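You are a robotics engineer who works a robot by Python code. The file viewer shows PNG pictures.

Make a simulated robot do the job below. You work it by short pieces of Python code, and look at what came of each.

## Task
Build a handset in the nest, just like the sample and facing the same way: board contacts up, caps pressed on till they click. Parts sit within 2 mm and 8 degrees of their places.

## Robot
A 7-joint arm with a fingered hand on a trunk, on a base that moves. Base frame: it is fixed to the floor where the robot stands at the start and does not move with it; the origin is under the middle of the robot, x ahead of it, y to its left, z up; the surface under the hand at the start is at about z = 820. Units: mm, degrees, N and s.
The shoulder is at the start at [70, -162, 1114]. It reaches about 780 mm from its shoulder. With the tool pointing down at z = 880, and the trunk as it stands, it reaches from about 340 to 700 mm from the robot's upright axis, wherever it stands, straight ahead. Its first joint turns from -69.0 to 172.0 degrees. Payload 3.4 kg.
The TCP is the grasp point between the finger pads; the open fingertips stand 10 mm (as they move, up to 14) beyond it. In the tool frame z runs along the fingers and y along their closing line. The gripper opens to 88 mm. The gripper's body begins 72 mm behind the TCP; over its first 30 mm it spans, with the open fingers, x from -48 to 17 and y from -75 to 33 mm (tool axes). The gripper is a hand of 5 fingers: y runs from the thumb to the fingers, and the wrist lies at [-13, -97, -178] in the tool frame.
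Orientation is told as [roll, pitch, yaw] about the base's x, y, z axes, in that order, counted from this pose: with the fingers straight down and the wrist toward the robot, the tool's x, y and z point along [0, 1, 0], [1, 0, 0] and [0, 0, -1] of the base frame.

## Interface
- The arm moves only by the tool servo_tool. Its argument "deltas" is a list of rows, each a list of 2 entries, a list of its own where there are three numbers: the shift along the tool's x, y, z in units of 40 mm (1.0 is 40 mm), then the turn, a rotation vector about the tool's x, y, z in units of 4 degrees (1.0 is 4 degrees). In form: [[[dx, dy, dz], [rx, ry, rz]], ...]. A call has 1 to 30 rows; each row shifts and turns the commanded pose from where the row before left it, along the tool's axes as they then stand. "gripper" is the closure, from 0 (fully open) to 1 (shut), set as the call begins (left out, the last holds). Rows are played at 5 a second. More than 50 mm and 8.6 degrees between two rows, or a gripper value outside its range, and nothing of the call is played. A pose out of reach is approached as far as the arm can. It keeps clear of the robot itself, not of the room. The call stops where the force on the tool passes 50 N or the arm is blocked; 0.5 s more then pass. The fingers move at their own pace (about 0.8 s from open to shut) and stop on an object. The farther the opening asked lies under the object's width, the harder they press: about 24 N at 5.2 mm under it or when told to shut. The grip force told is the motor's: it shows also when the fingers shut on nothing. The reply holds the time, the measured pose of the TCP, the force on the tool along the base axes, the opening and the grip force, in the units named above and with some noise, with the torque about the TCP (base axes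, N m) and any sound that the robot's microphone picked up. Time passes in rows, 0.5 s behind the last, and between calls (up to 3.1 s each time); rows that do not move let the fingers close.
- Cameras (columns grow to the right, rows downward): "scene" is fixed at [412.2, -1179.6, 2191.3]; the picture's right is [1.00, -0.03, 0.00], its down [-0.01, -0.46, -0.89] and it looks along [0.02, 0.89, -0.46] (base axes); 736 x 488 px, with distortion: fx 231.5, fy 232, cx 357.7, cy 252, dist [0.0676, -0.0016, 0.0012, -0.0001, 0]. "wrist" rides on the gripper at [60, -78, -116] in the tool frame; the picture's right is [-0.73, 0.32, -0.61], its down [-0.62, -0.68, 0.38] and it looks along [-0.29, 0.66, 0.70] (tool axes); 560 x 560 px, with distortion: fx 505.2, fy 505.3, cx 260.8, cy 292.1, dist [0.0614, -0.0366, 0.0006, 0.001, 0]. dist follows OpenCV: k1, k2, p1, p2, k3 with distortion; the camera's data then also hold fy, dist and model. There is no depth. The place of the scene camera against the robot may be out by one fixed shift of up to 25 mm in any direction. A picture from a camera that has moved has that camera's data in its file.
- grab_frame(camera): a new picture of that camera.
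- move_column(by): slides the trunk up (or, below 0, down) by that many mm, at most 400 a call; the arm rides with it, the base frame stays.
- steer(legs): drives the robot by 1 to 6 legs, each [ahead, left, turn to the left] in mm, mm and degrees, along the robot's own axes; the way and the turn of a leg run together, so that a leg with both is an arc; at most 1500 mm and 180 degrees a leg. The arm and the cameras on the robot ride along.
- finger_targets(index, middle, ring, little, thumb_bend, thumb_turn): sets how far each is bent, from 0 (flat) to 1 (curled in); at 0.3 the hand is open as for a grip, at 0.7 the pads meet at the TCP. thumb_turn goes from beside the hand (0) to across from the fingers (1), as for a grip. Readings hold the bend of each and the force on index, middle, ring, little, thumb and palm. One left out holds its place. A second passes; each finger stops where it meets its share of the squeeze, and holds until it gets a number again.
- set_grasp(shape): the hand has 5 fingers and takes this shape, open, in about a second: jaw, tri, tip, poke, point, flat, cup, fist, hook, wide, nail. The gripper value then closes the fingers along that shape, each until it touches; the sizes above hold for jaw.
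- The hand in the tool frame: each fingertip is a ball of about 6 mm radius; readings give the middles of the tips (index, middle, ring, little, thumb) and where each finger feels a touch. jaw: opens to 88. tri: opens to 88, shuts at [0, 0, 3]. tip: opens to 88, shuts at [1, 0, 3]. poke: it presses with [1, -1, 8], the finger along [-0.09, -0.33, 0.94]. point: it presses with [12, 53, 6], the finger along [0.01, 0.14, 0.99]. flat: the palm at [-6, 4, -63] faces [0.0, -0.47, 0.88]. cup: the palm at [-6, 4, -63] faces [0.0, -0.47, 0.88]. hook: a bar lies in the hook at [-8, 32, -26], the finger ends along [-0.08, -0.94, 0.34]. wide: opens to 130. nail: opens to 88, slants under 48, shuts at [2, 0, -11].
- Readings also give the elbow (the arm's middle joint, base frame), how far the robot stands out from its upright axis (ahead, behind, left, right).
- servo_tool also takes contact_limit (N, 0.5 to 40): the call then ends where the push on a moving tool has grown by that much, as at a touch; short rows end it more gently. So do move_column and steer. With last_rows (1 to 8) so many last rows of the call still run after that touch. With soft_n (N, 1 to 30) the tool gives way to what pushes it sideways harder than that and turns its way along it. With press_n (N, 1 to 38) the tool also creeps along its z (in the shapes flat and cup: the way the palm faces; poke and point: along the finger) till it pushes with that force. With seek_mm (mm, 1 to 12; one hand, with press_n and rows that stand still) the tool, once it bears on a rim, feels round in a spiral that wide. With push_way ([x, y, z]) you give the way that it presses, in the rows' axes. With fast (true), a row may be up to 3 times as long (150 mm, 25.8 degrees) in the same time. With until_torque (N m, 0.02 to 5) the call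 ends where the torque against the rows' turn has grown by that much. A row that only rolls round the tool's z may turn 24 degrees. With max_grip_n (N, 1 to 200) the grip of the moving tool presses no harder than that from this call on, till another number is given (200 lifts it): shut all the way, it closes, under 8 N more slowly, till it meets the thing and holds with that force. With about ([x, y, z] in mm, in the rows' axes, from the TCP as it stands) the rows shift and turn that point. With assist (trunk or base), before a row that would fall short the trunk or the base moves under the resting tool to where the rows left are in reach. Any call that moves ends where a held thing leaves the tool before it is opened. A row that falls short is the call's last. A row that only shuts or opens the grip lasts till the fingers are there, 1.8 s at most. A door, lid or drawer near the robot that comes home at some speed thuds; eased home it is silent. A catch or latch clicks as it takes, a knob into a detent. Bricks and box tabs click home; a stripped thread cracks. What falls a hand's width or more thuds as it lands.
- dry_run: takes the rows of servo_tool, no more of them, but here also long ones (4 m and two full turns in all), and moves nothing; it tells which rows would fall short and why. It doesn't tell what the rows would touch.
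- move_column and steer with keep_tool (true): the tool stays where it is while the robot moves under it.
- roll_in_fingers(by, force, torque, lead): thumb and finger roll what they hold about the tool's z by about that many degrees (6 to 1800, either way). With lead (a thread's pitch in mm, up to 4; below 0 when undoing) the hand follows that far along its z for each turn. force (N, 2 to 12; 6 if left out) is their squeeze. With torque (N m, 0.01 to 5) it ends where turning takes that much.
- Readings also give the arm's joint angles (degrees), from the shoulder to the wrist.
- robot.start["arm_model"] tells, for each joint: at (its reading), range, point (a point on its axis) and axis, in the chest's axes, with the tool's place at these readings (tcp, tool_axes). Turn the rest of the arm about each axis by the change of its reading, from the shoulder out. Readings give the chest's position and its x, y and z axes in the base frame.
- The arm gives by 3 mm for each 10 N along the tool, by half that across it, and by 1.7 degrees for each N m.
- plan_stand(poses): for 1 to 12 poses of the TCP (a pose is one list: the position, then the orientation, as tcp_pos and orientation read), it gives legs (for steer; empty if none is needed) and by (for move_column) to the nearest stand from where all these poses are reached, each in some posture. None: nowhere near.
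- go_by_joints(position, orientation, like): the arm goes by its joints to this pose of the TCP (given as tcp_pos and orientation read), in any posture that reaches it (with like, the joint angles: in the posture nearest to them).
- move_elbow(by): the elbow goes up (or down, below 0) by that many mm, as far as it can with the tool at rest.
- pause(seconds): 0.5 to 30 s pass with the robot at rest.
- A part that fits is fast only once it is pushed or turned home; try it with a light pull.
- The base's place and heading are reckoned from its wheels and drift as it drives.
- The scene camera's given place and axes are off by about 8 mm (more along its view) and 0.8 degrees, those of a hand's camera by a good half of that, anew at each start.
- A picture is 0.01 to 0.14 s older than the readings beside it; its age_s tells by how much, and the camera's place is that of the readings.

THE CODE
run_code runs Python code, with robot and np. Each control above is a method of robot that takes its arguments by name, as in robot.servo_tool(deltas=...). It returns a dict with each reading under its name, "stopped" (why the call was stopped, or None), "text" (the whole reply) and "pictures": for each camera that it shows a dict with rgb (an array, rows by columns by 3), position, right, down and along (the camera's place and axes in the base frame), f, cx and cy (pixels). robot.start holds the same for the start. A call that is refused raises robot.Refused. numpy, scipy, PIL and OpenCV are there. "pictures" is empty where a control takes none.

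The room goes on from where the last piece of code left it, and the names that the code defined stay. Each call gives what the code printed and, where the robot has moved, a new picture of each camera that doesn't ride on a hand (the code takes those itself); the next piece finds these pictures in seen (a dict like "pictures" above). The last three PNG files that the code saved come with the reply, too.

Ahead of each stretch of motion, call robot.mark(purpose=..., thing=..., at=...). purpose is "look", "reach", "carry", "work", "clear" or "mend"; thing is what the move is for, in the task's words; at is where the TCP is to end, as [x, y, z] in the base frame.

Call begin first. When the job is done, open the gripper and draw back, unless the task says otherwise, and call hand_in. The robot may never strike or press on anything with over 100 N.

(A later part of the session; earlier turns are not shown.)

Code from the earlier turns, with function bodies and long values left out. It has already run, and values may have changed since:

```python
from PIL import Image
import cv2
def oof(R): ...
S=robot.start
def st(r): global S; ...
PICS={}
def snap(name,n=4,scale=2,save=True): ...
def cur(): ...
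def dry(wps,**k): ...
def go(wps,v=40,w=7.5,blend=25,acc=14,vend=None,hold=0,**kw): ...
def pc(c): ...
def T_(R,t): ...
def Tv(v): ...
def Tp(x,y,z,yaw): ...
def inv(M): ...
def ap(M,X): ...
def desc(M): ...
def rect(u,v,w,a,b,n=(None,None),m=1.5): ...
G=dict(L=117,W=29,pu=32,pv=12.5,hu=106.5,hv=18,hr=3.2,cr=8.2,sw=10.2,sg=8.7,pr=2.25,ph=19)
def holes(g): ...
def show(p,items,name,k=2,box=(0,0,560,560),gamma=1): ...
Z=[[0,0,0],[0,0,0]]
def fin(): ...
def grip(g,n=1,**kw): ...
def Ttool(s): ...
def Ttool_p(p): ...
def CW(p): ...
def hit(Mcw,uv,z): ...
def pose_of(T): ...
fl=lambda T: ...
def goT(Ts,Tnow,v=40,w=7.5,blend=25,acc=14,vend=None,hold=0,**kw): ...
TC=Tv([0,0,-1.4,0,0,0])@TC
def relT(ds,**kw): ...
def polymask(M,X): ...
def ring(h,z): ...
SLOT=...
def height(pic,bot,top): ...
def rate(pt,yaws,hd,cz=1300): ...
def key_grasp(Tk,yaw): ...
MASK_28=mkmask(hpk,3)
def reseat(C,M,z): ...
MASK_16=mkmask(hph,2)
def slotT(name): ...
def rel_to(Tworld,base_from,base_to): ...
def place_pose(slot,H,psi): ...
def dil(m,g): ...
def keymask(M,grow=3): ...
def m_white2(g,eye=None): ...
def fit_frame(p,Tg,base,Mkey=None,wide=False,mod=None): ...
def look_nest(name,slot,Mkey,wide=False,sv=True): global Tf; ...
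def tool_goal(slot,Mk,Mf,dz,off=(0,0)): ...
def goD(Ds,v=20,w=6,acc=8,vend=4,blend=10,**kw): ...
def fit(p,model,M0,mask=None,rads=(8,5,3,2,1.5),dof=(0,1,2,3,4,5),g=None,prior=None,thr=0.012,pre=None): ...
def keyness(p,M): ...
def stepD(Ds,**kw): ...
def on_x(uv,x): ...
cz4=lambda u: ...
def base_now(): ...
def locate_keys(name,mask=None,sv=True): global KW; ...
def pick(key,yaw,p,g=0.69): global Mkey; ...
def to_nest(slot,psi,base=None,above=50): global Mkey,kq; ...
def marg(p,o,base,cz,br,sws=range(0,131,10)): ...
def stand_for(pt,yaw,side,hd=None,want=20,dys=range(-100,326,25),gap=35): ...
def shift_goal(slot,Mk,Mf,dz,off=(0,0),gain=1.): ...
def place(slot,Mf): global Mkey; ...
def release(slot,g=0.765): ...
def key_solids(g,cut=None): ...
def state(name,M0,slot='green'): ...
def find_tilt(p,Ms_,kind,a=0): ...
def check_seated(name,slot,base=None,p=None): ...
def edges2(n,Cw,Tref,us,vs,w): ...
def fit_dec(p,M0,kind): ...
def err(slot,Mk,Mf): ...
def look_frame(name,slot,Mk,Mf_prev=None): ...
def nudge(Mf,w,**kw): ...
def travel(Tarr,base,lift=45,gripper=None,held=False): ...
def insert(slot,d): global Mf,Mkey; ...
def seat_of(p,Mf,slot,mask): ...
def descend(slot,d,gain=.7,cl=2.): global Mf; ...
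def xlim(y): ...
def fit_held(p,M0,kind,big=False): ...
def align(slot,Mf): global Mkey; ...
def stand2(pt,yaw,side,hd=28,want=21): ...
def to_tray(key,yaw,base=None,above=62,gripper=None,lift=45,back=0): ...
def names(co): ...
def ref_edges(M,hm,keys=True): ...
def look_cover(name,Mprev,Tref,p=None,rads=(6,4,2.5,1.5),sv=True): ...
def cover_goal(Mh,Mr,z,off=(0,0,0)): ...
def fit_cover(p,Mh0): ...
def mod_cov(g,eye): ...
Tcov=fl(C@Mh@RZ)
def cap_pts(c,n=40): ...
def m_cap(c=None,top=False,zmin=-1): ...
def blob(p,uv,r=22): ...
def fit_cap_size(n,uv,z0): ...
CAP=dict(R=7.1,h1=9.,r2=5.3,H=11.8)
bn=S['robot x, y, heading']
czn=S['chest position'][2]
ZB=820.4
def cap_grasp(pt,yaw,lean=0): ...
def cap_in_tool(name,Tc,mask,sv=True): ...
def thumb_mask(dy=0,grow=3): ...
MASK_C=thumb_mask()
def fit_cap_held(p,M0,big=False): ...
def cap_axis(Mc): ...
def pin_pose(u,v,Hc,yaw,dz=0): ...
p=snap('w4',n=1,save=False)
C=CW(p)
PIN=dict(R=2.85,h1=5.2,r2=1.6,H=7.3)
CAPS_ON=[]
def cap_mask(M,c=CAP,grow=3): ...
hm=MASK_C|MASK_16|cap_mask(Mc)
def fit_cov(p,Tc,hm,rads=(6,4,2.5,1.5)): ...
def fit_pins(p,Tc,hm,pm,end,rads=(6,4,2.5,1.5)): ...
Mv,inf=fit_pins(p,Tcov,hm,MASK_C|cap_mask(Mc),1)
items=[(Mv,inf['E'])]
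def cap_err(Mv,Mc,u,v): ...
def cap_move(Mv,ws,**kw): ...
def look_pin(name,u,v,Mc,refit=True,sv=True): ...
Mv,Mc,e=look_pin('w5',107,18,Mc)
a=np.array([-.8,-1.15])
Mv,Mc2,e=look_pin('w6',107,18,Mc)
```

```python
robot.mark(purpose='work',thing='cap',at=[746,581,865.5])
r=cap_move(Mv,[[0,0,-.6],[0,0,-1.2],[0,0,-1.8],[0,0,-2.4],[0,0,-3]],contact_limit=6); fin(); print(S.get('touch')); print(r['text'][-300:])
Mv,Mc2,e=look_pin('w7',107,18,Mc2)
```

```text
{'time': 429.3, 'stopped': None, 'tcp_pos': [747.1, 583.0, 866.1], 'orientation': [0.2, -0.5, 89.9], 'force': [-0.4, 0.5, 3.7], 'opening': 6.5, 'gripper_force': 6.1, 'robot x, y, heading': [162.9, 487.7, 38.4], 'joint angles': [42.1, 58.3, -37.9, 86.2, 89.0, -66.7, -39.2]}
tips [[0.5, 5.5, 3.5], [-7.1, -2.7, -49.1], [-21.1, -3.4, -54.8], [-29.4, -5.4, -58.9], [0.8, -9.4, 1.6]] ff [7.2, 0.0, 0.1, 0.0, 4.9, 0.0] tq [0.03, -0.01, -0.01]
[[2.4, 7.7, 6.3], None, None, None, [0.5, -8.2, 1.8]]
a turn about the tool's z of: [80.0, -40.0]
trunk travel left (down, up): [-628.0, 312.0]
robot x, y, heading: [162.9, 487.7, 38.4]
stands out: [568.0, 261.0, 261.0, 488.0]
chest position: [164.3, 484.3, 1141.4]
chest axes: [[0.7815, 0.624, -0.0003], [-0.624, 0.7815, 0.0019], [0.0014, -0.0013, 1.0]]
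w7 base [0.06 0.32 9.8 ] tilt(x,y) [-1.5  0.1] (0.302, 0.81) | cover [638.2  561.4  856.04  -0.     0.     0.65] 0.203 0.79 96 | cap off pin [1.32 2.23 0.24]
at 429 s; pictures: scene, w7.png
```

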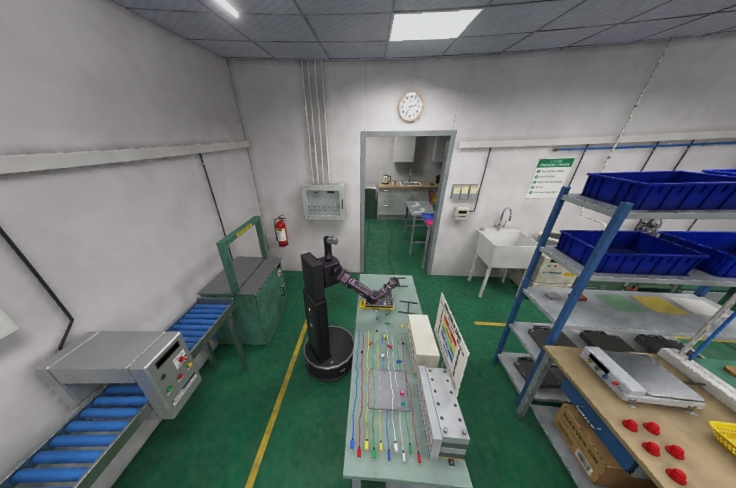

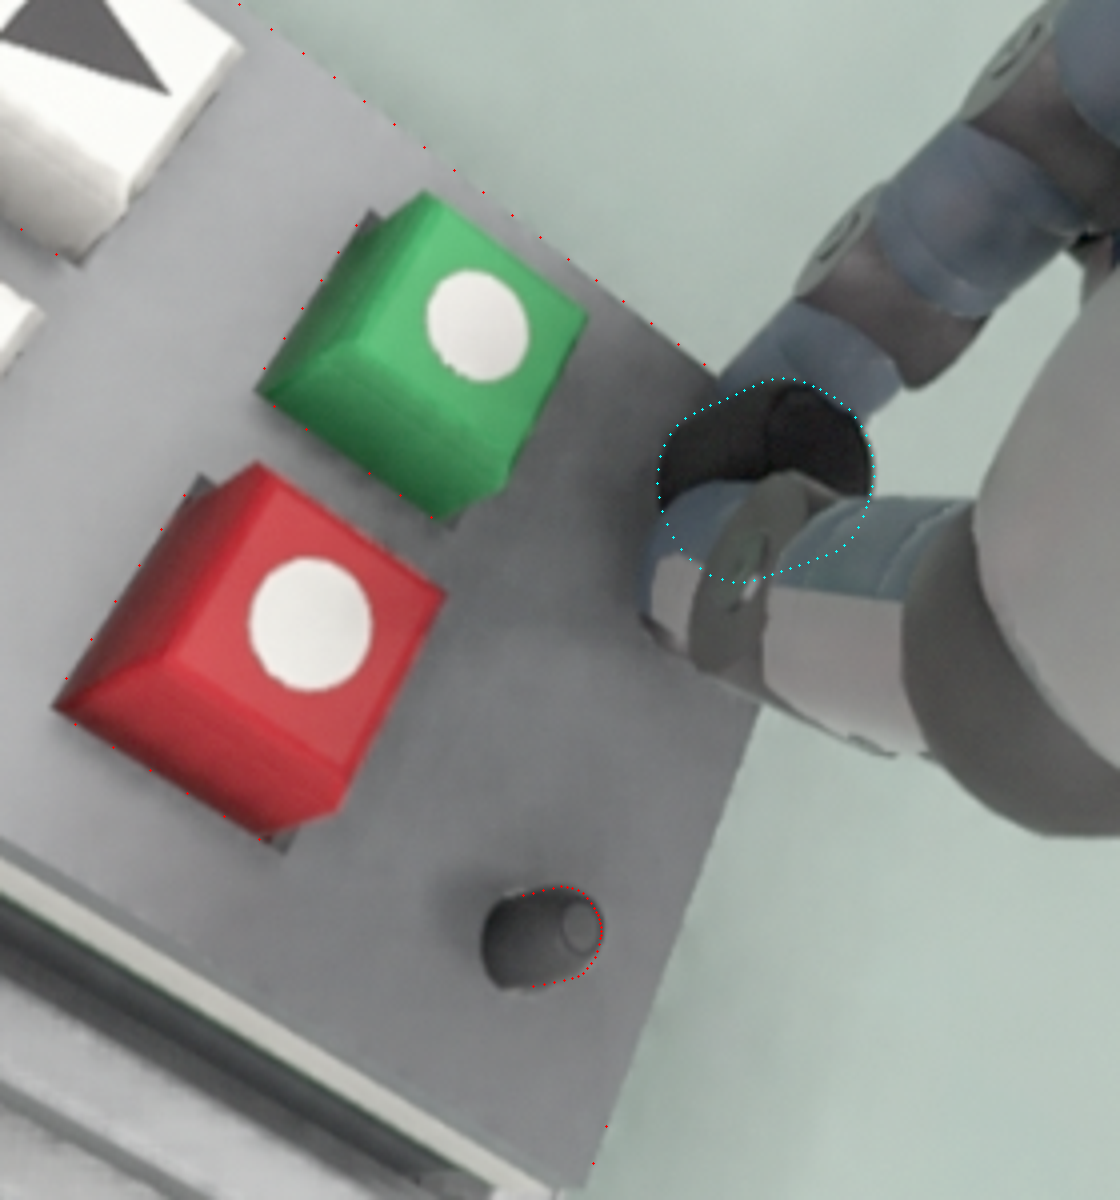

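```python
r=st(robot.servo_tool(deltas=[[[0,-.6/40,-1/40],[0,0,0]],Z,Z],gripper=.74)); fin(); print(r['text'][-200:])
p=snap('w8',n=1,save=False); C=CW(p)
Mv,inf=fit_pins(p,Tcov,MASK_28|MASK_16|cap_mask(Mc2,grow=8),MASK_28|cap_mask(Mc2,grow=8),1); print(desc(C@Mv),inf['mad'],inf['inl'])
M,i2=fit(p,m_cap(),Mv@Tp(107,18,1,0),MASK_28&MASK_16,dof=(0,1,2),rads=(7,4,2.5,1.5),prior=[.7,.7,3,1,1,1]); print(desc(inv(Mv)@M)[:3],i2['mad'],i2['inl'],i2['n'])
show(p,[(Mv,inf['E']),(Mv@Tp(107,18,0,0),m_cap())],'w8',k=4,box=(60,260,340,560),gamma=.6)
```

```text
{'time': 430.4, 'stopped': None, 'tcp_pos': [745.8, 580.8, 864.2], 'orientation': [0.2, -0.1, 89.9], 'force': [-0.7, 1.0, 1.9], 'opening': 28.5, 'gripper_force': 0.0, 'robot x, y, heading': [162.9, 487.7, 38.4], 'joint angles': [42.1, 58.4, -37.9, 86.3, 89.0, -66.8, -39.1]}
tips [[-0.2, 19.8, 3.1], [-6.5, -2.9, -41.9], [-21.6, -6.1, -47.7], [-31.0, -6.9, -53.8], [0.4, -20.6, 1.7]] ff [0.0, 0.1, 0.1, 0.0, 2.2, 0.0] tq [-0.03, -0.01, 0.01]
heading: [162.9, 487.7, 38.4]
stands out: [567.0, 261.0, 261.0, 488.0]
chest position: [164.5, 484.3, 1141.4]
chest axes: [[0.7815, 0.6239, -0.0005], [-0.6239, 0.7815, 0.0021], [0.0017, -0.0013, 1.0]]
[637.98 561.18 855.24  -0.     0.     0.54] 0.193 0.82
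[106.95  18.39   1.72] 0.147 1.0 52
at 430 s; pictures: scene, w8.png
```

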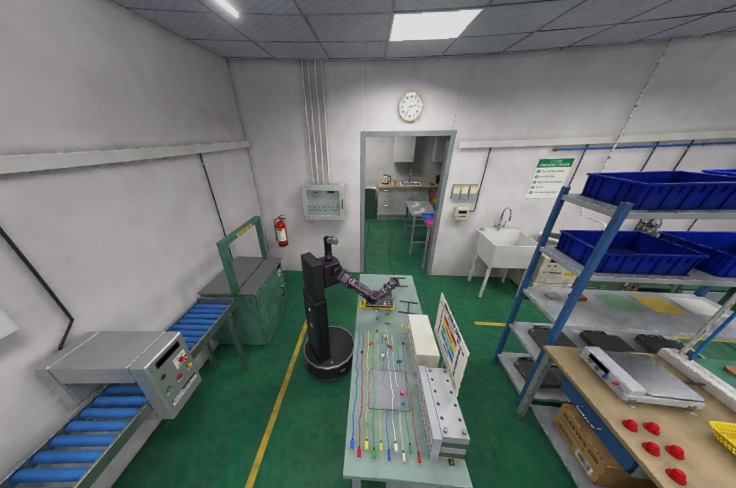

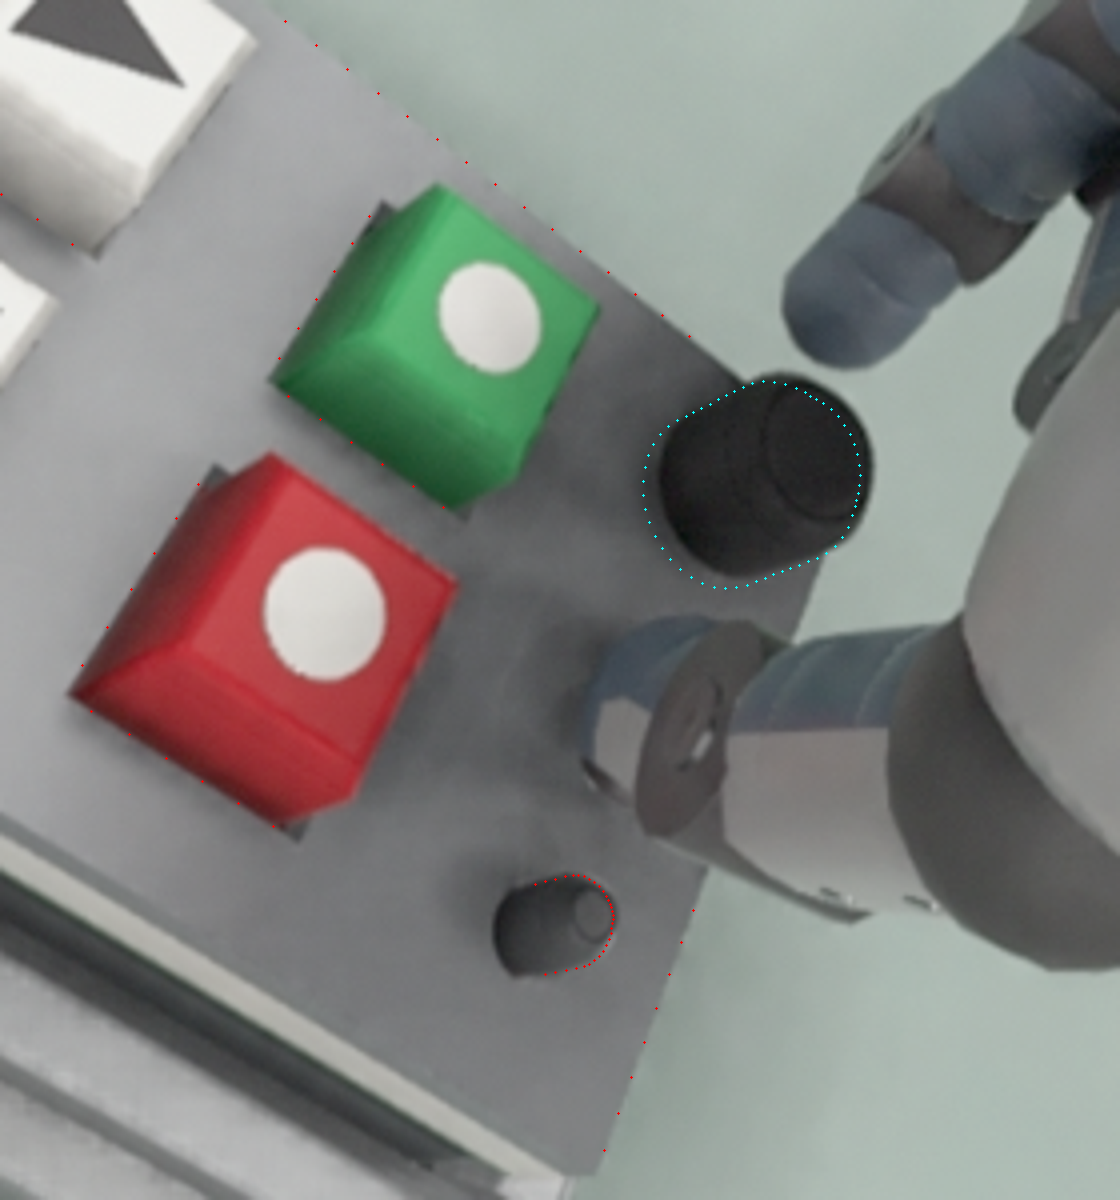

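```python
robot.mark(purpose='work',thing='cap',at=[745.5,580,876.5])
top=(TC@M@Tp(0,0,11.8,0))[:3,3]; print('cap top in tool',top.round(2))
tgt=top-[.8,-.8,12.5]
relT([[0,0,-7],[tgt[0],tgt[1],tgt[2]+7]])
grip(1.0,max_grip_n=200)
p=snap('w9',n=1,save=False); C=CW(p)
Image.fromarray((255*(p['rgb']/255.)**.6).astype(np.uint8)).crop((60,260,340,560)).resize((1120,1200),Image.BICUBIC).save('w9.png')
```

```text
cap top in tool [ 1.03 -0.49 -3.86]
{'time': 431.4, 'stopped': None, 'tcp_pos': [746.4, 580.4, 882.7], 'orientation': [0.1, -0.1, 89.9], 'force': [-0.6, 0.2, 0.2], 'opening': 24.0, 'gripper_force': 0.0, 'robot x, y, heading': [162.9, 487.7, 38.4], 'joint angles': [43.6, 59.0, -37.5, 87.3, 89.3, -68.7, -37.9]}
{'time': 432.9, 'stopped': None, 'tcp_pos': [746.3, 580.5, 882.6], 'orientation': [0.1, -0.2, 89.9], 'force': [-0.2, 1.1, 0.1], 'opening': 0.2, 'gripper_force': 24.1, 'robot x, y, heading': [162.9, 487.7, 38.4], 'joint angles': [43.6, 59.0, -37.4, 87.2, 89.4, -68.6, -37.9]}
tips [[2.2, 3.0, 2.4], [-6.8, -3.4, -42.0], [-20.8, -5.0, -48.8], [-31.2, -6.6, -54.3], [-2.4, -2.6, 1.2]] ff [0.0, 0.0, 0.0, 0.0, 0.0, 0.0] tq [-0.02, 0.0, -0.01]
at 433 s; pictures: scene, w9.png
```

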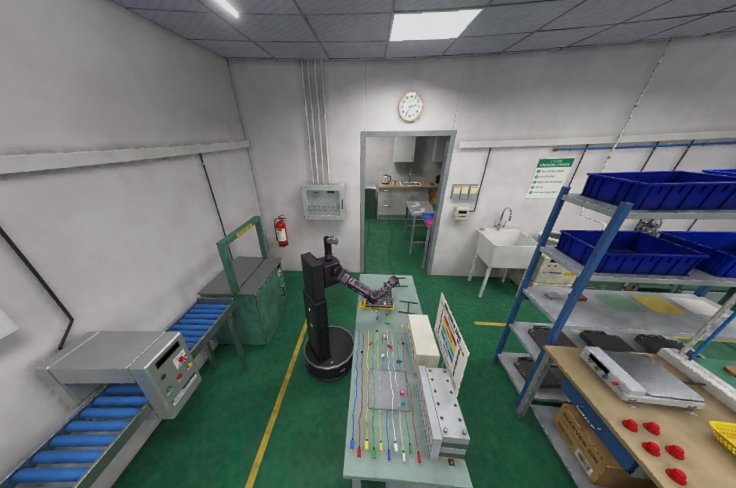

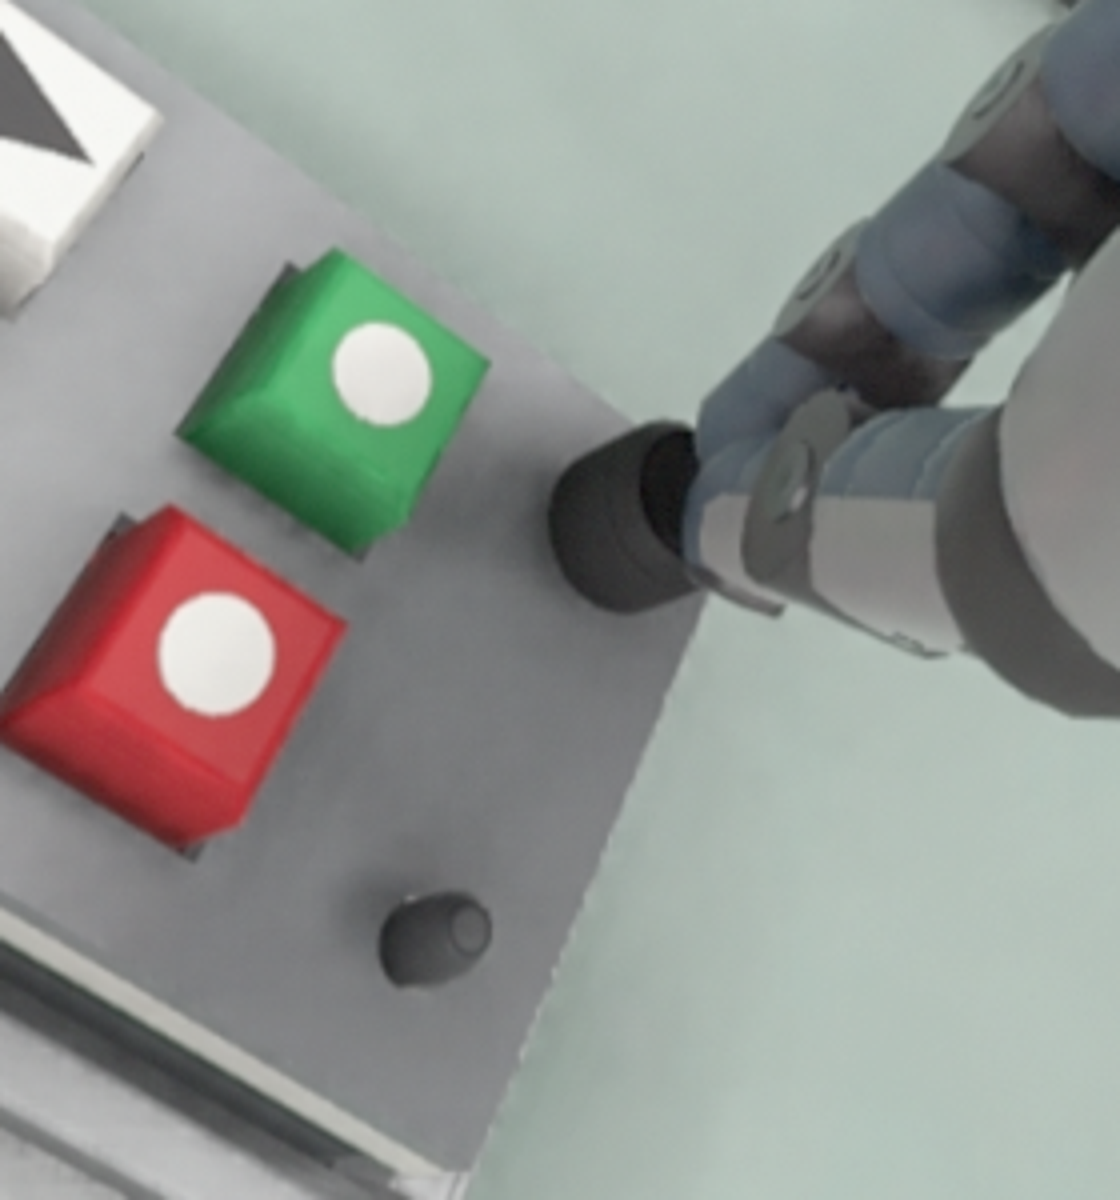

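```python
MASK_S=np.zeros((560,560),np.uint8); cv2.fillPoly(MASK_S,[(np.array([(690,420),(800,300),(1000,0),(2000,0),(2000,1200),(1000,720),(780,625),(680,580)])/4+[60,260]).astype(np.int32)],1); MASK_S=dil(MASK_S>0,4)
M,i2=fit(p,m_cap(),inv(C)@Tcov@Tp(107,18,1.7,0),MASK_S,dof=(0,1),rads=(7,4,2.5,1.5)); top=(TC@M@Tp(0,0,11.8,0))[:3,3]; print(top.round(2),i2['mad'],i2['inl'])
dx,dy=np.clip((top[:2]-[.5,.8])*.8,-2.5,2.5)
r=relT([[dx,dy,2.5]]+[[0,0,1.6]]*9,contact_limit=18); fin(); print(S.get('touch')); print(r['text'])
```

```text
[ 1.36  0.4  12.98] 0.178 1.0
{'time': 435.2, 'stopped': None, 'tcp_pos': [745.9, 580.4, 871.0], 'orientation': [-0.2, -0.4, 89.8], 'force': [4.1, -0.2, 12.4], 'opening': 0.2, 'gripper_force': 24.0, 'robot x, y, heading': [163.0, 487.7, 38.4], 'joint angles': [42.2, 58.6, -37.4, 86.5, 89.0, -67.0, -39.0]}
!! heard: snap
tips [[3.2, -7.9, -1.0], [-8.3, -3.0, -40.8], [-21.6, -6.0, -46.8], [-31.3, -6.1, -52.3], [-6.7, 1.6, 0.0]] ff [7.4, 0.1, 0.0, 0.0, 8.0, 0.0] tq [-0.02, -0.05, 0.03]
[[1.8, -4.2, 0.8], None, None, None, [-3.9, 1.1, 1.1]]
time: 435.2
tcp_pos: [745.9, 580.4, 871.0]
orientation: [-0.2, -0.4, 89.8]
force: [4.1, -0.2, 12.4]
ft_torque: [-0.02, -0.05, 0.03]
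opening: 0.2
gripper_force: 24.0
shape: tip
bend: [0.74, 0.94, 0.95, 0.96, 0.7, 1.0]
finger forces: [7.4, 0.1, 0.0, 0.0, 8.0, 0.0]
fingertips: [[3.2, -7.9, -1.0], [-8.3, -3.0, -40.8], [-21.6, -6.0, -46.8], [-31.3, -6.1, -52.3], [-6.7, 1.6, 0.0]]
touch: [[1.8, -4.2, 0.8], -, -, -, [-3.9, 1.1, 1.1]]
joint angles: [42.2, 58.6, -37.4, 86.5, 89.0, -67.0, -39.0]
elbow: [585.1, 290.8, 1026.6]
joints allow a turn about the tool's z of: [80.0, -40.0]
trunk travel left (down, up): [-628.0, 312.0]
robot x, y, heading: [163.0, 487.7, 38.4]
stands out: [567.0, 261.0, 261.0, 489.0]
chest position: [165.0, 482.1, 1141.3]
chest axes: [[0.7816, 0.6238, 0.0007], [-0.6238, 0.7816, 0.002], [0.0007, -0.0019, 1.0]]
heard: snap
at 435 s; pictures: scene
```

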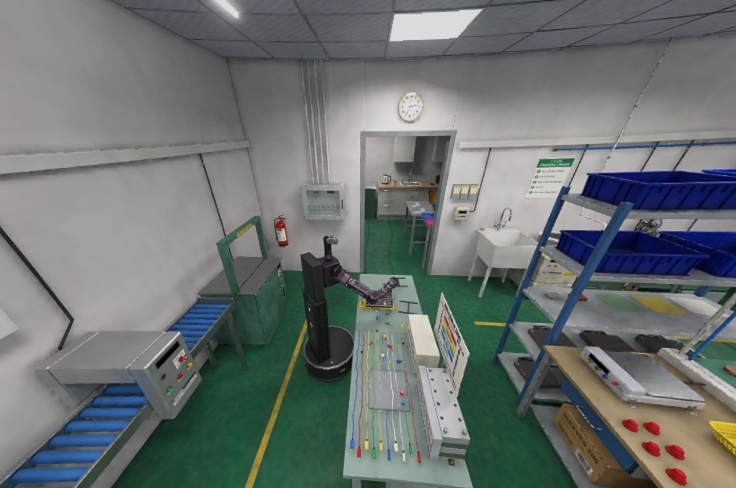

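```python
robot.mark(purpose='work',thing='cap',at=[745.5,580,867])
relT([[0,0,-7],[0,0,-6.5]]); fin()
grip(.73,max_grip_n=6)
def cap_on_pin(name,u,v,mask=None):
    mask=MASK_28 if mask is None else mask
    p=snap(name,n=1,save=False); C=CW(p); cm=cap_mask(inv(C)@Tcov@Tp(u,v,0,0),grow=9)
    Mv,inf=fit_pins(p,Tcov,mask|MASK_16|cm,mask|cm,np.sign(u))
    M,i2=fit(p,m_cap(),Mv@Tp(u,v,.8,0),mask&MASK_16,dof=(0,1,2),rads=(7,4,2.5,1.5),prior=[.25,.25,3,1,1,1])
    print(name,'cover',desc(C@Mv),inf['mad'],inf['inl'],'cap',desc(inv(Mv)@M)[:3],i2['mad'],i2['inl'],i2['n'],'in tool',desc(TC@M)[:3])
    show(p,[(Mv,inf['E']),(Mv@Tp(u,v,0,0),m_cap())],name,k=4,box=(60,260,340,560),gamma=.6); return Mv,M
Mv,M=cap_on_pin('w10',107,18)
```

```text
{'time': 436.0, 'stopped': None, 'tcp_pos': [744.3, 579.3, 878.2], 'orientation': [0.1, -0.2, 90.0], 'force': [0.3, 0.4, -0.6], 'opening': 0.2, 'gripper_force': 24.2, 'robot x, y, heading': [162.9, 487.7, 38.4], 'joint angles': [42.9, 59.0, -37.3, 87.4, 89.2, -68.2, -38.0]}
tips [[4.0, -3.6, 0.3], [-7.7, -3.2, -39.7], [-21.6, -6.0, -46.8], [-31.3, -6.1, -52.3], [-6.3, -0.1, 1.3]] ff [0.0, 0.0, 0.0, 0.1, 0.0, 0.0] tq [0.0, -0.02, 0.0]
{'time': 437.2, 'stopped': None, 'tcp_pos': [744.7, 579.1, 878.1], 'orientation': [0.1, -0.3, 89.9], 'force': [0.4, 0.3, -0.7], 'opening': 22.3, 'gripper_force': 0.1, 'robot x, y, heading': [162.9, 487.7, 38.4], 'joint angles': [42.8, 59.0, -37.3, 87.4, 89.2, -68.1, -38.1]}
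tips [[0.4, 17.5, 3.2], [-7.7, -3.2, -39.7], [-21.6, -6.0, -46.8], [-31.3, -6.1, -52.3], [0.1, -17.6, 2.6]] ff [0.1, 0.0, 0.0, 0.1, 0.0, 0.0] tq [-0.02, 0.0, 0.02]
w10 cover [637.64 561.3  856.57   0.     0.     0.88] 0.161 0.94 cap [107.04  18.     0.81] 0.121 0.97 59 in tool [ 0.47  1.33 20.5 ]
at 437 s; pictures: scene, w10.png
```

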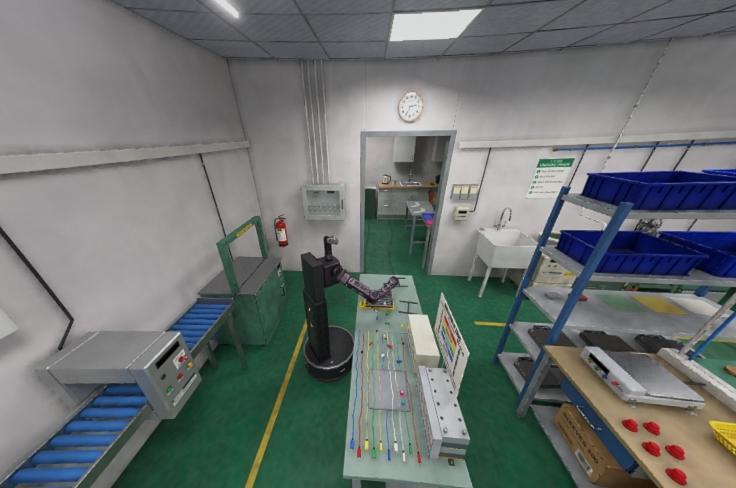

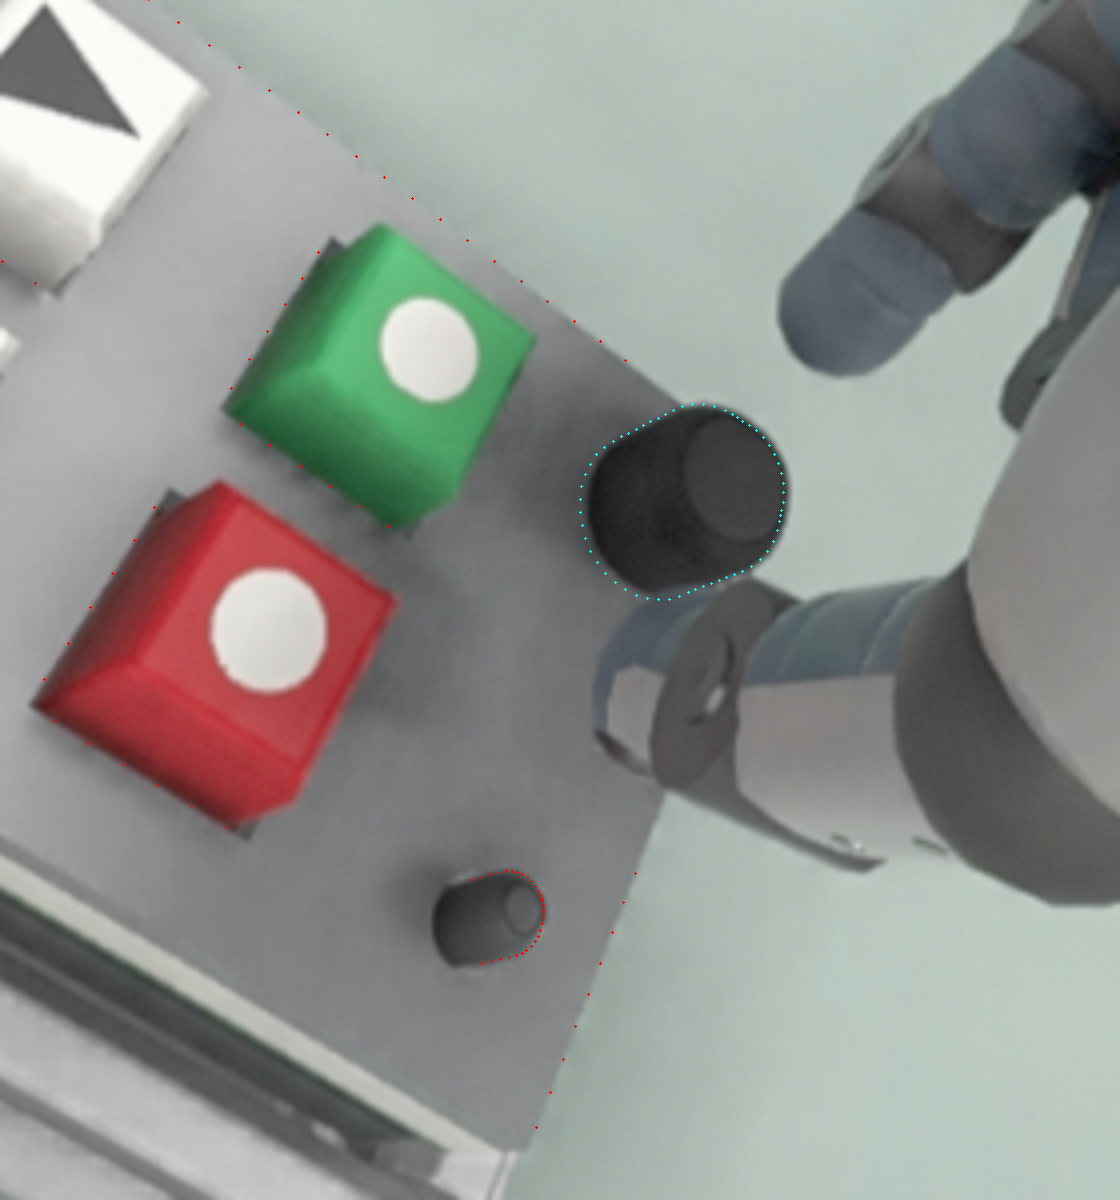

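```python
h=desc(TC@M); relT([[h[0]-.6,h[1]+.4,5],[0,0,h[2]-10.6-5]],contact_limit=3)
grip(1.0,max_grip_n=5); print(S.get('touch')); z0=S['tcp_pos'][2]
r=st(robot.servo_tool(deltas=[[[0,0,-1.2/40],[0,0,0]]]*2+[Z]*2)); fin(); print([l for l in r['text'].split('\n') if 'mean' in l or 'heard' in l])
p=snap('w11',n=1,save=False); C=CW(p)
cm=cap_mask(inv(TC)@Tv([.6,-.4,10.6,180,0,0]),grow=9); Mv,inf=fit_pins(p,Tcov,MASK_C|MASK_16|cm,MASK_C|cm,1); print('cover',desc(C@Mv),inf['mad'],'cover z in tool',(TC@Mv@Tp(107,18,0,0))[:3,3].round(2))
Mc3,i2=fit(p,m_cap(),Mv@Tp(107,18,.8,0),MASK_C,dof=(0,1,2),rads=(7,4,2.5,1.5),prior=[.25,.25,3,1,1,1]); print('cap',desc(inv(Mv)@Mc3)[:3],i2['mad'])
show(p,[(Mv,inf['E']),(Mv@Tp(107,18,.8,0),m_cap())],'w11',k=4,box=(60,260,340,560),gamma=.6)
```

```text
{'time': 438.0, 'stopped': None, 'tcp_pos': [744.2, 581.2, 866.8], 'orientation': [0.2, -0.3, 89.9], 'force': [1.2, 0.2, -0.3], 'opening': 22.4, 'gripper_force': 0.1, 'robot x, y, heading': [162.9, 487.7, 38.4], 'joint angles': [42.1, 58.2, -37.6, 86.6, 88.7, -67.2, -38.8]}
{'time': 439.2, 'stopped': None, 'tcp_pos': [744.1, 580.7, 866.8], 'orientation': [0.1, -0.3, 89.9], 'force': [0.6, -2.0, -0.8], 'opening': 9.6, 'gripper_force': 2.8, 'robot x, y, heading': [162.9, 487.7, 38.4], 'joint angles': [42.1, 58.2, -37.6, 86.6, 88.7, -67.2, -38.8]}
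tips [[0.6, 10.6, 3.1], [-7.4, -3.5, -41.8], [-21.5, -6.1, -48.7], [-30.9, -6.0, -53.7], [-0.2, -12.0, 3.0]] ff [2.9, 0.0, 0.1, 0.0, 4.3, 0.1] tq [-0.01, 0.02, 0.0]
[[0.4, 6.9, 3.1], None, None, None, [0.2, -6.8, 2.9]]
{'time': 440.5, 'stopped': None, 'tcp_pos': [746.6, 581.1, 867.9], 'orientation': [0.1, -0.3, 90.0], 'force': [-0.7, -1.0, -1.1], 'opening': 7.4, 'gripper_force': 3.8, 'robot x, y, heading': [162.9, 487.7, 38.4], 'joint angles': [42.1, 58.4, -37.5, 86.8, 88.8, -67.3, -38.7]}
tips [[0.6, 11.2, 3.7], [-7.1, -2.9, -44.7], [-20.4, -5.1, -51.0], [-30.8, -4.4, -55.9], [-0.2, -12.0, 3.0]] ff [3.1, 0.1, 0.0, 0.0, 3.7, 0.1] tq [0.0, -0.01, 0.03]
['mean force: [0.2, -0.46, -1.54]']
cover [638.08 561.37 855.64  -0.     0.     0.95] 0.193 cover z in tool [ 0.58 -0.37 12.52]
cap [107.06  18.04   0.74] 0.147
at 441 s; pictures: scene, w11.png
```

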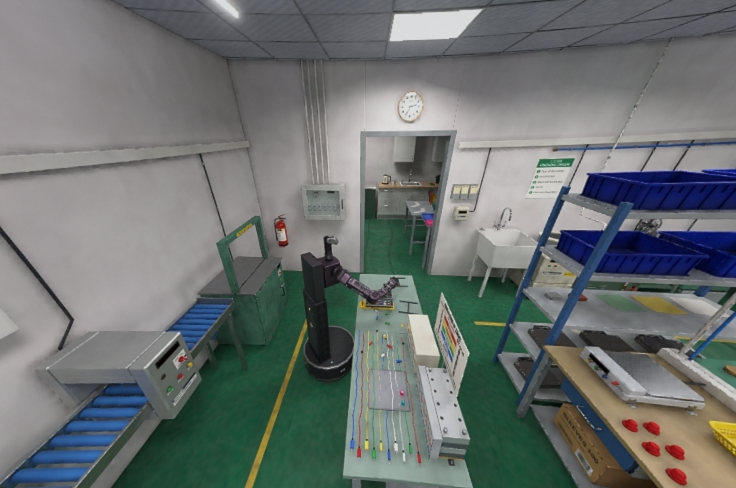

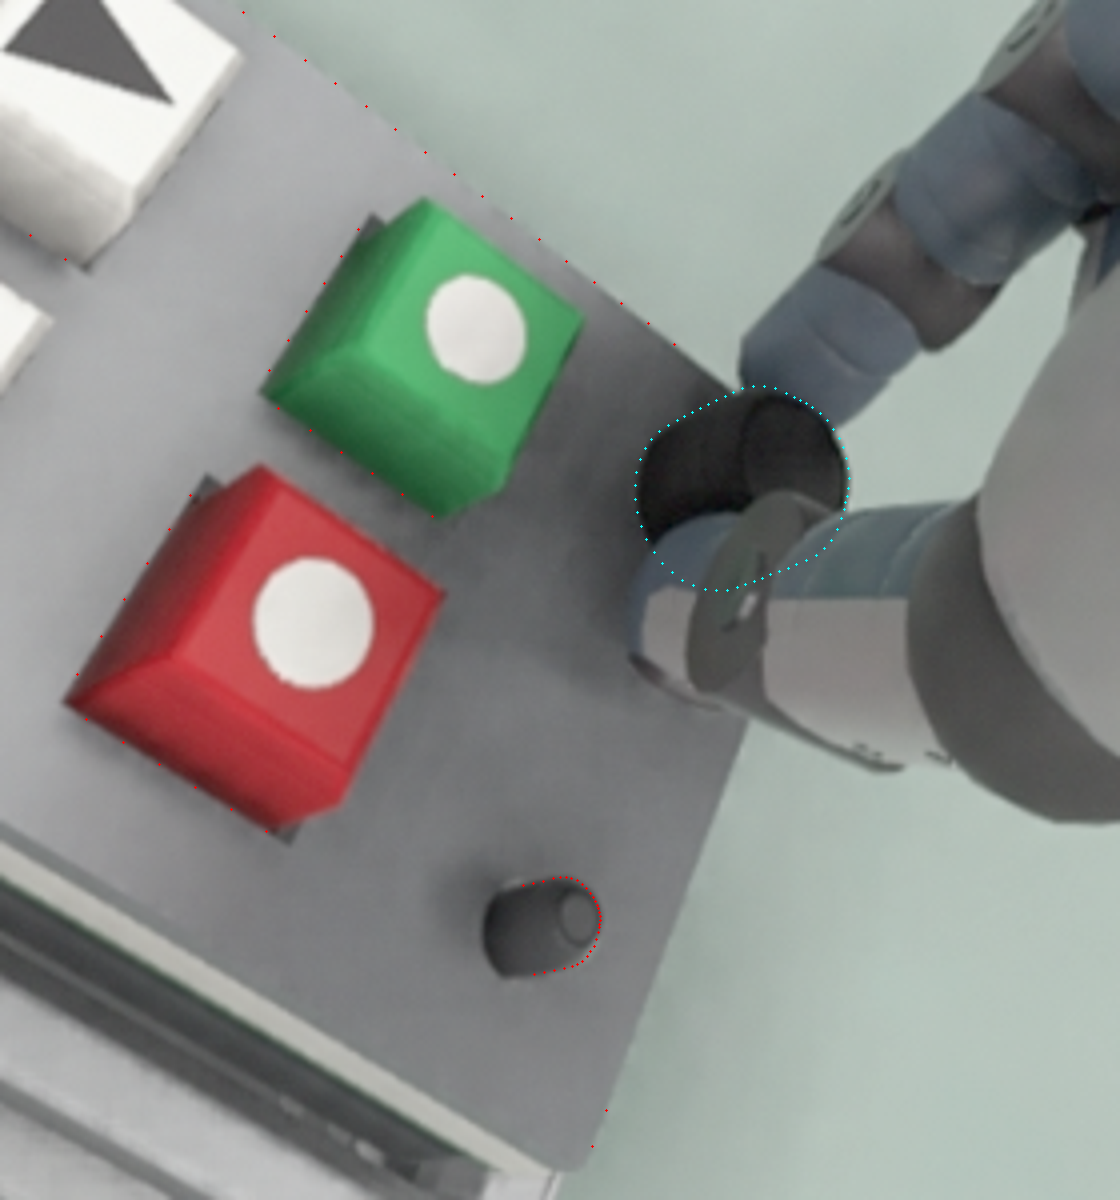

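```python
CAPS_ON.append((107,18))
cb=hit(CW(PICS['w0']),np.array([[578/2,1097/2]]),ZB)[0]; print('box corner',cb.round(1))
c3=np.array([cb[0]-41,cb[1]-118.6,ZB]); print(c3.round(1))
for lean in (15,-15):
    T=cap_grasp(c3,-60,lean); print(lean,'wrist',ap(T,[[-13,-97,-178]])[0].round(),'cam',ap(T,[[60,-78,-116]])[0].round(),'knuckle',ap(T,[[12,42,-30]])[0].round(),pose_of(T)[1].round(1),round(marg(*pose_of(T),bn,czn,-1,range(30,121,10))[0]))
```

```text
box corner [840.7 158.7 820.4]
[799.7  40.1 820.4]
15 wrist [699.  94. 999.] cam [784. 121. 958.] knuckle [823.   5. 863.] [ 15.   0. -60.] 24
-15 wrist [ 781.  141. 1006.] cam [837. 152. 927.] knuckle [838.  14. 857.] [-15.   0. -60.] 23
at 441 s; pictures: none, as the robot has not moved
```

```python
robot.mark(purpose='clear',thing='cap',at=S['tcp_pos']); grip(.72)
Tg=cap_grasp(c3,-60,15); pg,og=pose_of(Tg); pnow,Rnow=cur(); onow=oof(Rnow)
robot.mark(purpose='reach',thing='cap',at=pg.tolist())
wps=[(pnow+[0,0,45],onow),(pg+[-32,8,58],og)]
print(dry(wps,acc=11,blend=18)); go(wps,acc=11,blend=18); print(S['elbow'])
def find_cap(name,guess,r=45):
    p=snap(name,n=1,save=False); C=CW(p)
    uv=pc(ap(inv(C),[[guess[0],guess[1],ZB+6]]))[0]; hm=MASK_28|MASK_16
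    g=p['rgb'].astype(float).max(2); m=(g<70)&~hm; n,lab,stt,cen=cv2.connectedComponentsWithStats(m.astype(np.uint8))
    ks=[k for k in range(1,n) if stt[k,4]>250]; k=min(ks,key=lambda k:np.linalg.norm(cen[k]-uv)); c=hit(C,cen[k][None],ZB+5.9)[0]
    M,inf=fit(p,m_cap(),inv(C)@Tp(c[0],c[1],ZB,0),hm,dof=(0,1),rads=(5,3,2,1.5)); print(name,desc(C@M)[:3],'guess',np.round(guess,1),inf['mad'],inf['inl'],inf['n'])
    show(p,[(M,m_cap())],name); return fl(C@M),p
Tcap,p=find_cap('x0',c3)
```

```text
{'time': 441.9, 'stopped': None, 'tcp_pos': [746.8, 581.9, 868.8], 'orientation': [0.1, -0.3, 89.9], 'force': [-0.2, 0.5, -0.2], 'opening': 23.7, 'gripper_force': 0.0, 'robot x, y, heading': [162.9, 487.7, 38.4], 'joint angles': [42.2, 58.3, -37.5, 86.7, 88.7, -67.3, -38.6]}
tips [[0.3, 18.9, 4.8], [-6.4, -2.6, -40.2], [-21.1, -5.5, -46.5], [-29.7, -6.9, -52.3], [-0.1, -18.5, 3.3]] ff [0.0, 0.1, 0.1, 0.0, 0.0, 0.0] tq [-0.02, 0.01, 0.03]
(25, 'every row is in reach\nfingertips at the last pose, as now bent (base frame): [[778.0, 32.0, 887.0], [751.0, 42.0, 929.0], [737.0, 36.0, 931.0], [727.0, 33.0, 934.0], [758.0, 65.0, 888.0]]')
{'time': 448.0, 'stopped': None, 'tcp_pos': [764.8, 47.4, 889.8], 'orientation': [15.0, 0.0, -59.6], 'force': [-0.6, 0.3, -0.4], 'opening': 23.8, 'gripper_force': 0.1, 'robot x, y, heading': [162.9, 487.7, 38.4], 'joint angles': [44.4, 113.0, -89.6, 83.8, 62.6, -31.2, 106.8]}
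[453.4, 129.9, 1211.9]
x0 [804.45  39.06 820.4 ] guess [799.7  40.1 820.4] 0.063 1.0 53
at 448 s; pictures: scene, x0.png
```

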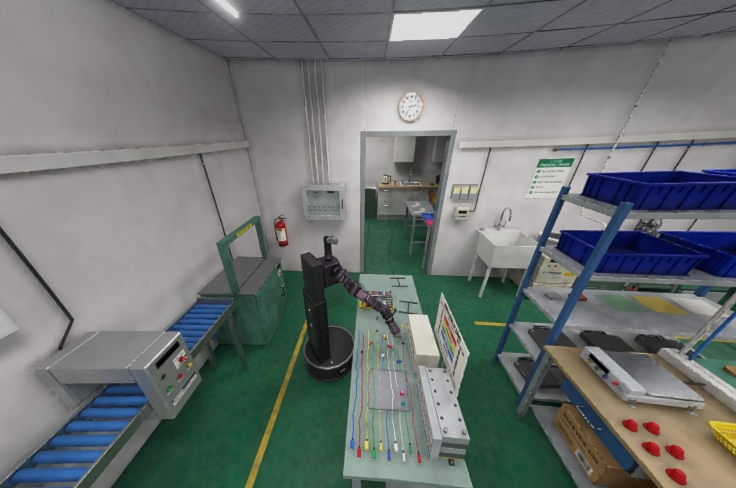

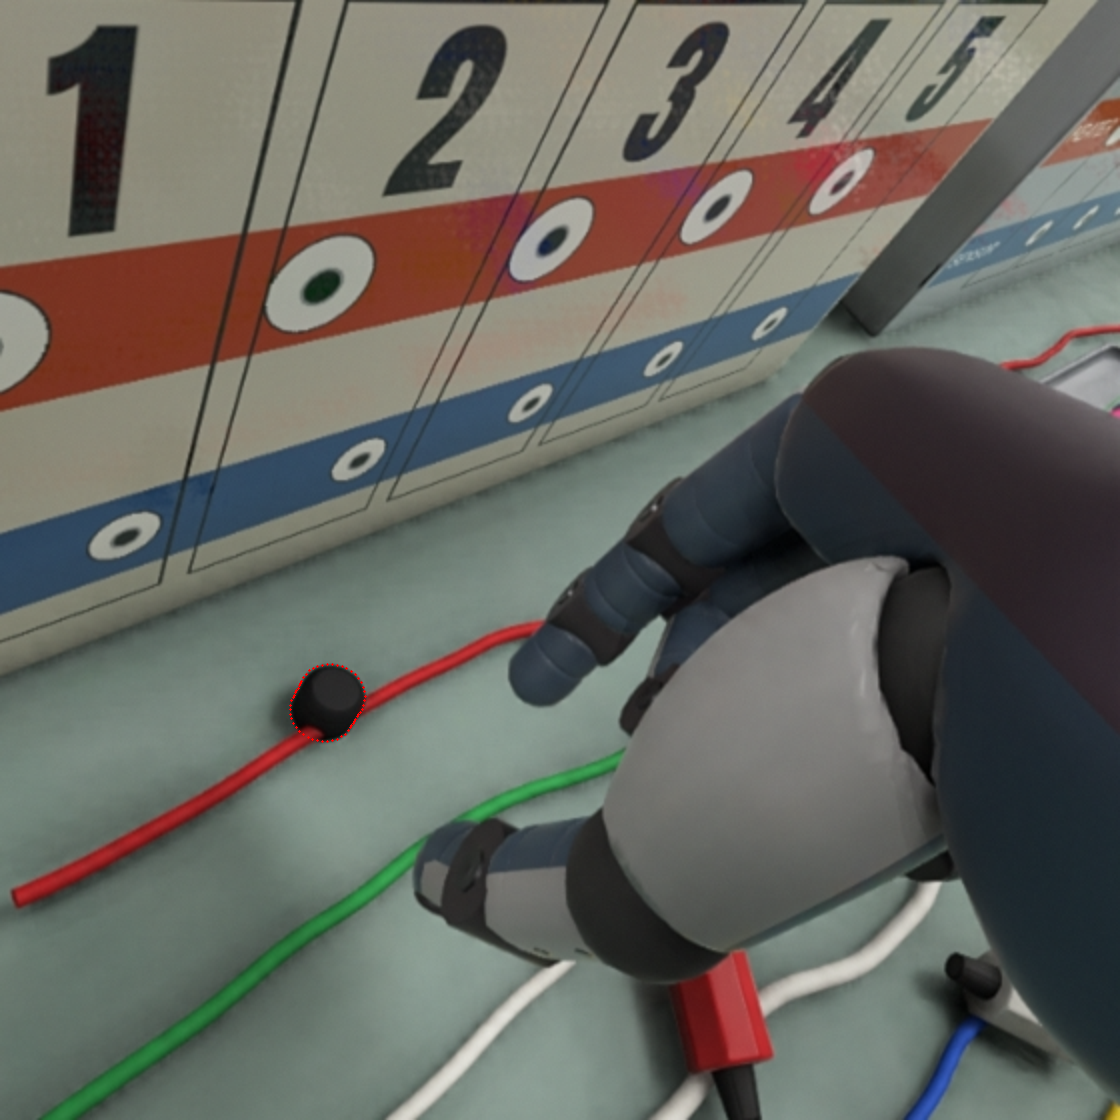

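```python
C=CW(p); ed=hit(C,np.array([[0,339.],[200,258],[385,189]]),ZB); print('box front',ed.round(1),'plug',hit(C,np.array([[360,505.]]),ZB+10).round())
Tg=cap_grasp(Tcap[:3,3],-60,15); print('knuckle',ap(Tg,[[12,42,-30]])[0].round(),'little',ap(Tg,[[-42,15,-28]])[0].round())
assert ed[:,0].min()-Tcap[0,3]>36
goT([Tp(-6,0,26,0)@Tg,Tp(0,0,2.5,0)@Tg],Ttool_p(p),v=18,acc=8,vend=4,blend=12,contact_limit=4); fin()
M,p=cap_in_tool('x1',Tcap,MASK_28)
print('pinch point of the cap in tool',(TC@M@Tp(0,0,7.2,0))[:3,3].round(2))
```

```text
box front [[ 839.7   91.9  820.4]
 [ 842.5   -9.2  820.4]
 [ 842.3 -179.2  820.4]] plug [[705.   5. 830.]]
knuckle [828.   4. 863.] little [770.   2. 847.]
Traceback (most recent call last):
  File "code201", line 3, in <module>
    assert ed[:,0].min()-Tcap[0,3]>36
           ^^^^^^^^^^^^^^^^^^^^^^^^^^
AssertionError
at 448 s; pictures: none, as the robot has not moved
```

```python
Tg=cap_grasp(Tcap[:3,3],-65,17); print('knuckle',ap(Tg,[[20,42,-30]])[0].round(),'little',ap(Tg,[[-42,15,-28]])[0].round())
print(dry([pose_of(Tp(-6,0,26,0)@Tg),pose_of(Tg)],v=18,acc=8,vend=4,blend=12))
goT([Tp(-8,0,28,0)@Tg,Tp(-2,0,14,0)@Tg],Ttool_p(p),v=22,acc=9,vend=7,blend=12)
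assert not S['stopped']
goT([Tp(0,0,1.5,0)@Tg],Ttool(S),v=5,acc=5,vend=2,contact_limit=3); fin()
M,p=cap_in_tool('x1',Tcap,MASK_28)
print('pinch point of the cap in tool',(TC@M@Tp(0,0,7.2,0))[:3,3].round(2))
```

```text
knuckle [830.   5. 865.] little [766.   5. 845.]
(7, 'every row is in reach\nfingertips at the last pose, as now bent (base frame): [[814.0, 23.0, 828.0], [788.0, 34.0, 868.0], [773.0, 31.0, 870.0], [763.0, 27.0, 873.0], [798.0, 57.0, 829.0]]')
{'time': 449.3, 'stopped': None, 'tcp_pos': [804.2, 37.0, 846.6], 'orientation': [16.8, -0.1, -65.2], 'force': [1.0, 0.3, -0.5], 'opening': 23.8, 'gripper_force': 0.0, 'robot x, y, heading': [162.9, 487.7, 38.4], 'joint angles': [44.3, 101.2, -92.0, 68.2, 65.3, -29.7, 109.5]}
{'time': 450.4, 'stopped': None, 'tcp_pos': [802.1, 40.2, 831.3], 'orientation': [17.3, 0.2, -65.1], 'force': [0.8, -0.1, -1.2], 'opening': 23.8, 'gripper_force': 0.2, 'robot x, y, heading': [162.9, 487.7, 38.4], 'joint angles': [43.5, 99.3, -94.1, 66.6, 64.5, -27.0, 112.4]}
tips [[0.3, 18.9, 4.8], [-6.5, -3.1, -39.6], [-20.6, -5.7, -45.2], [-29.7, -6.9, -52.3], [-0.1, -18.5, 3.3]] ff [0.0, 0.0, 0.0, 0.0, 0.0, 0.0] tq [0.01, 0.01, 0.0]
x1 cap [804.61  40.54 819.86] in tool [-0.73  0.92 11.36] 0.079 0.97 60
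pinch point of the cap in tool [1.41 0.89 4.49]
at 450 s; pictures: scene, x1.png
```

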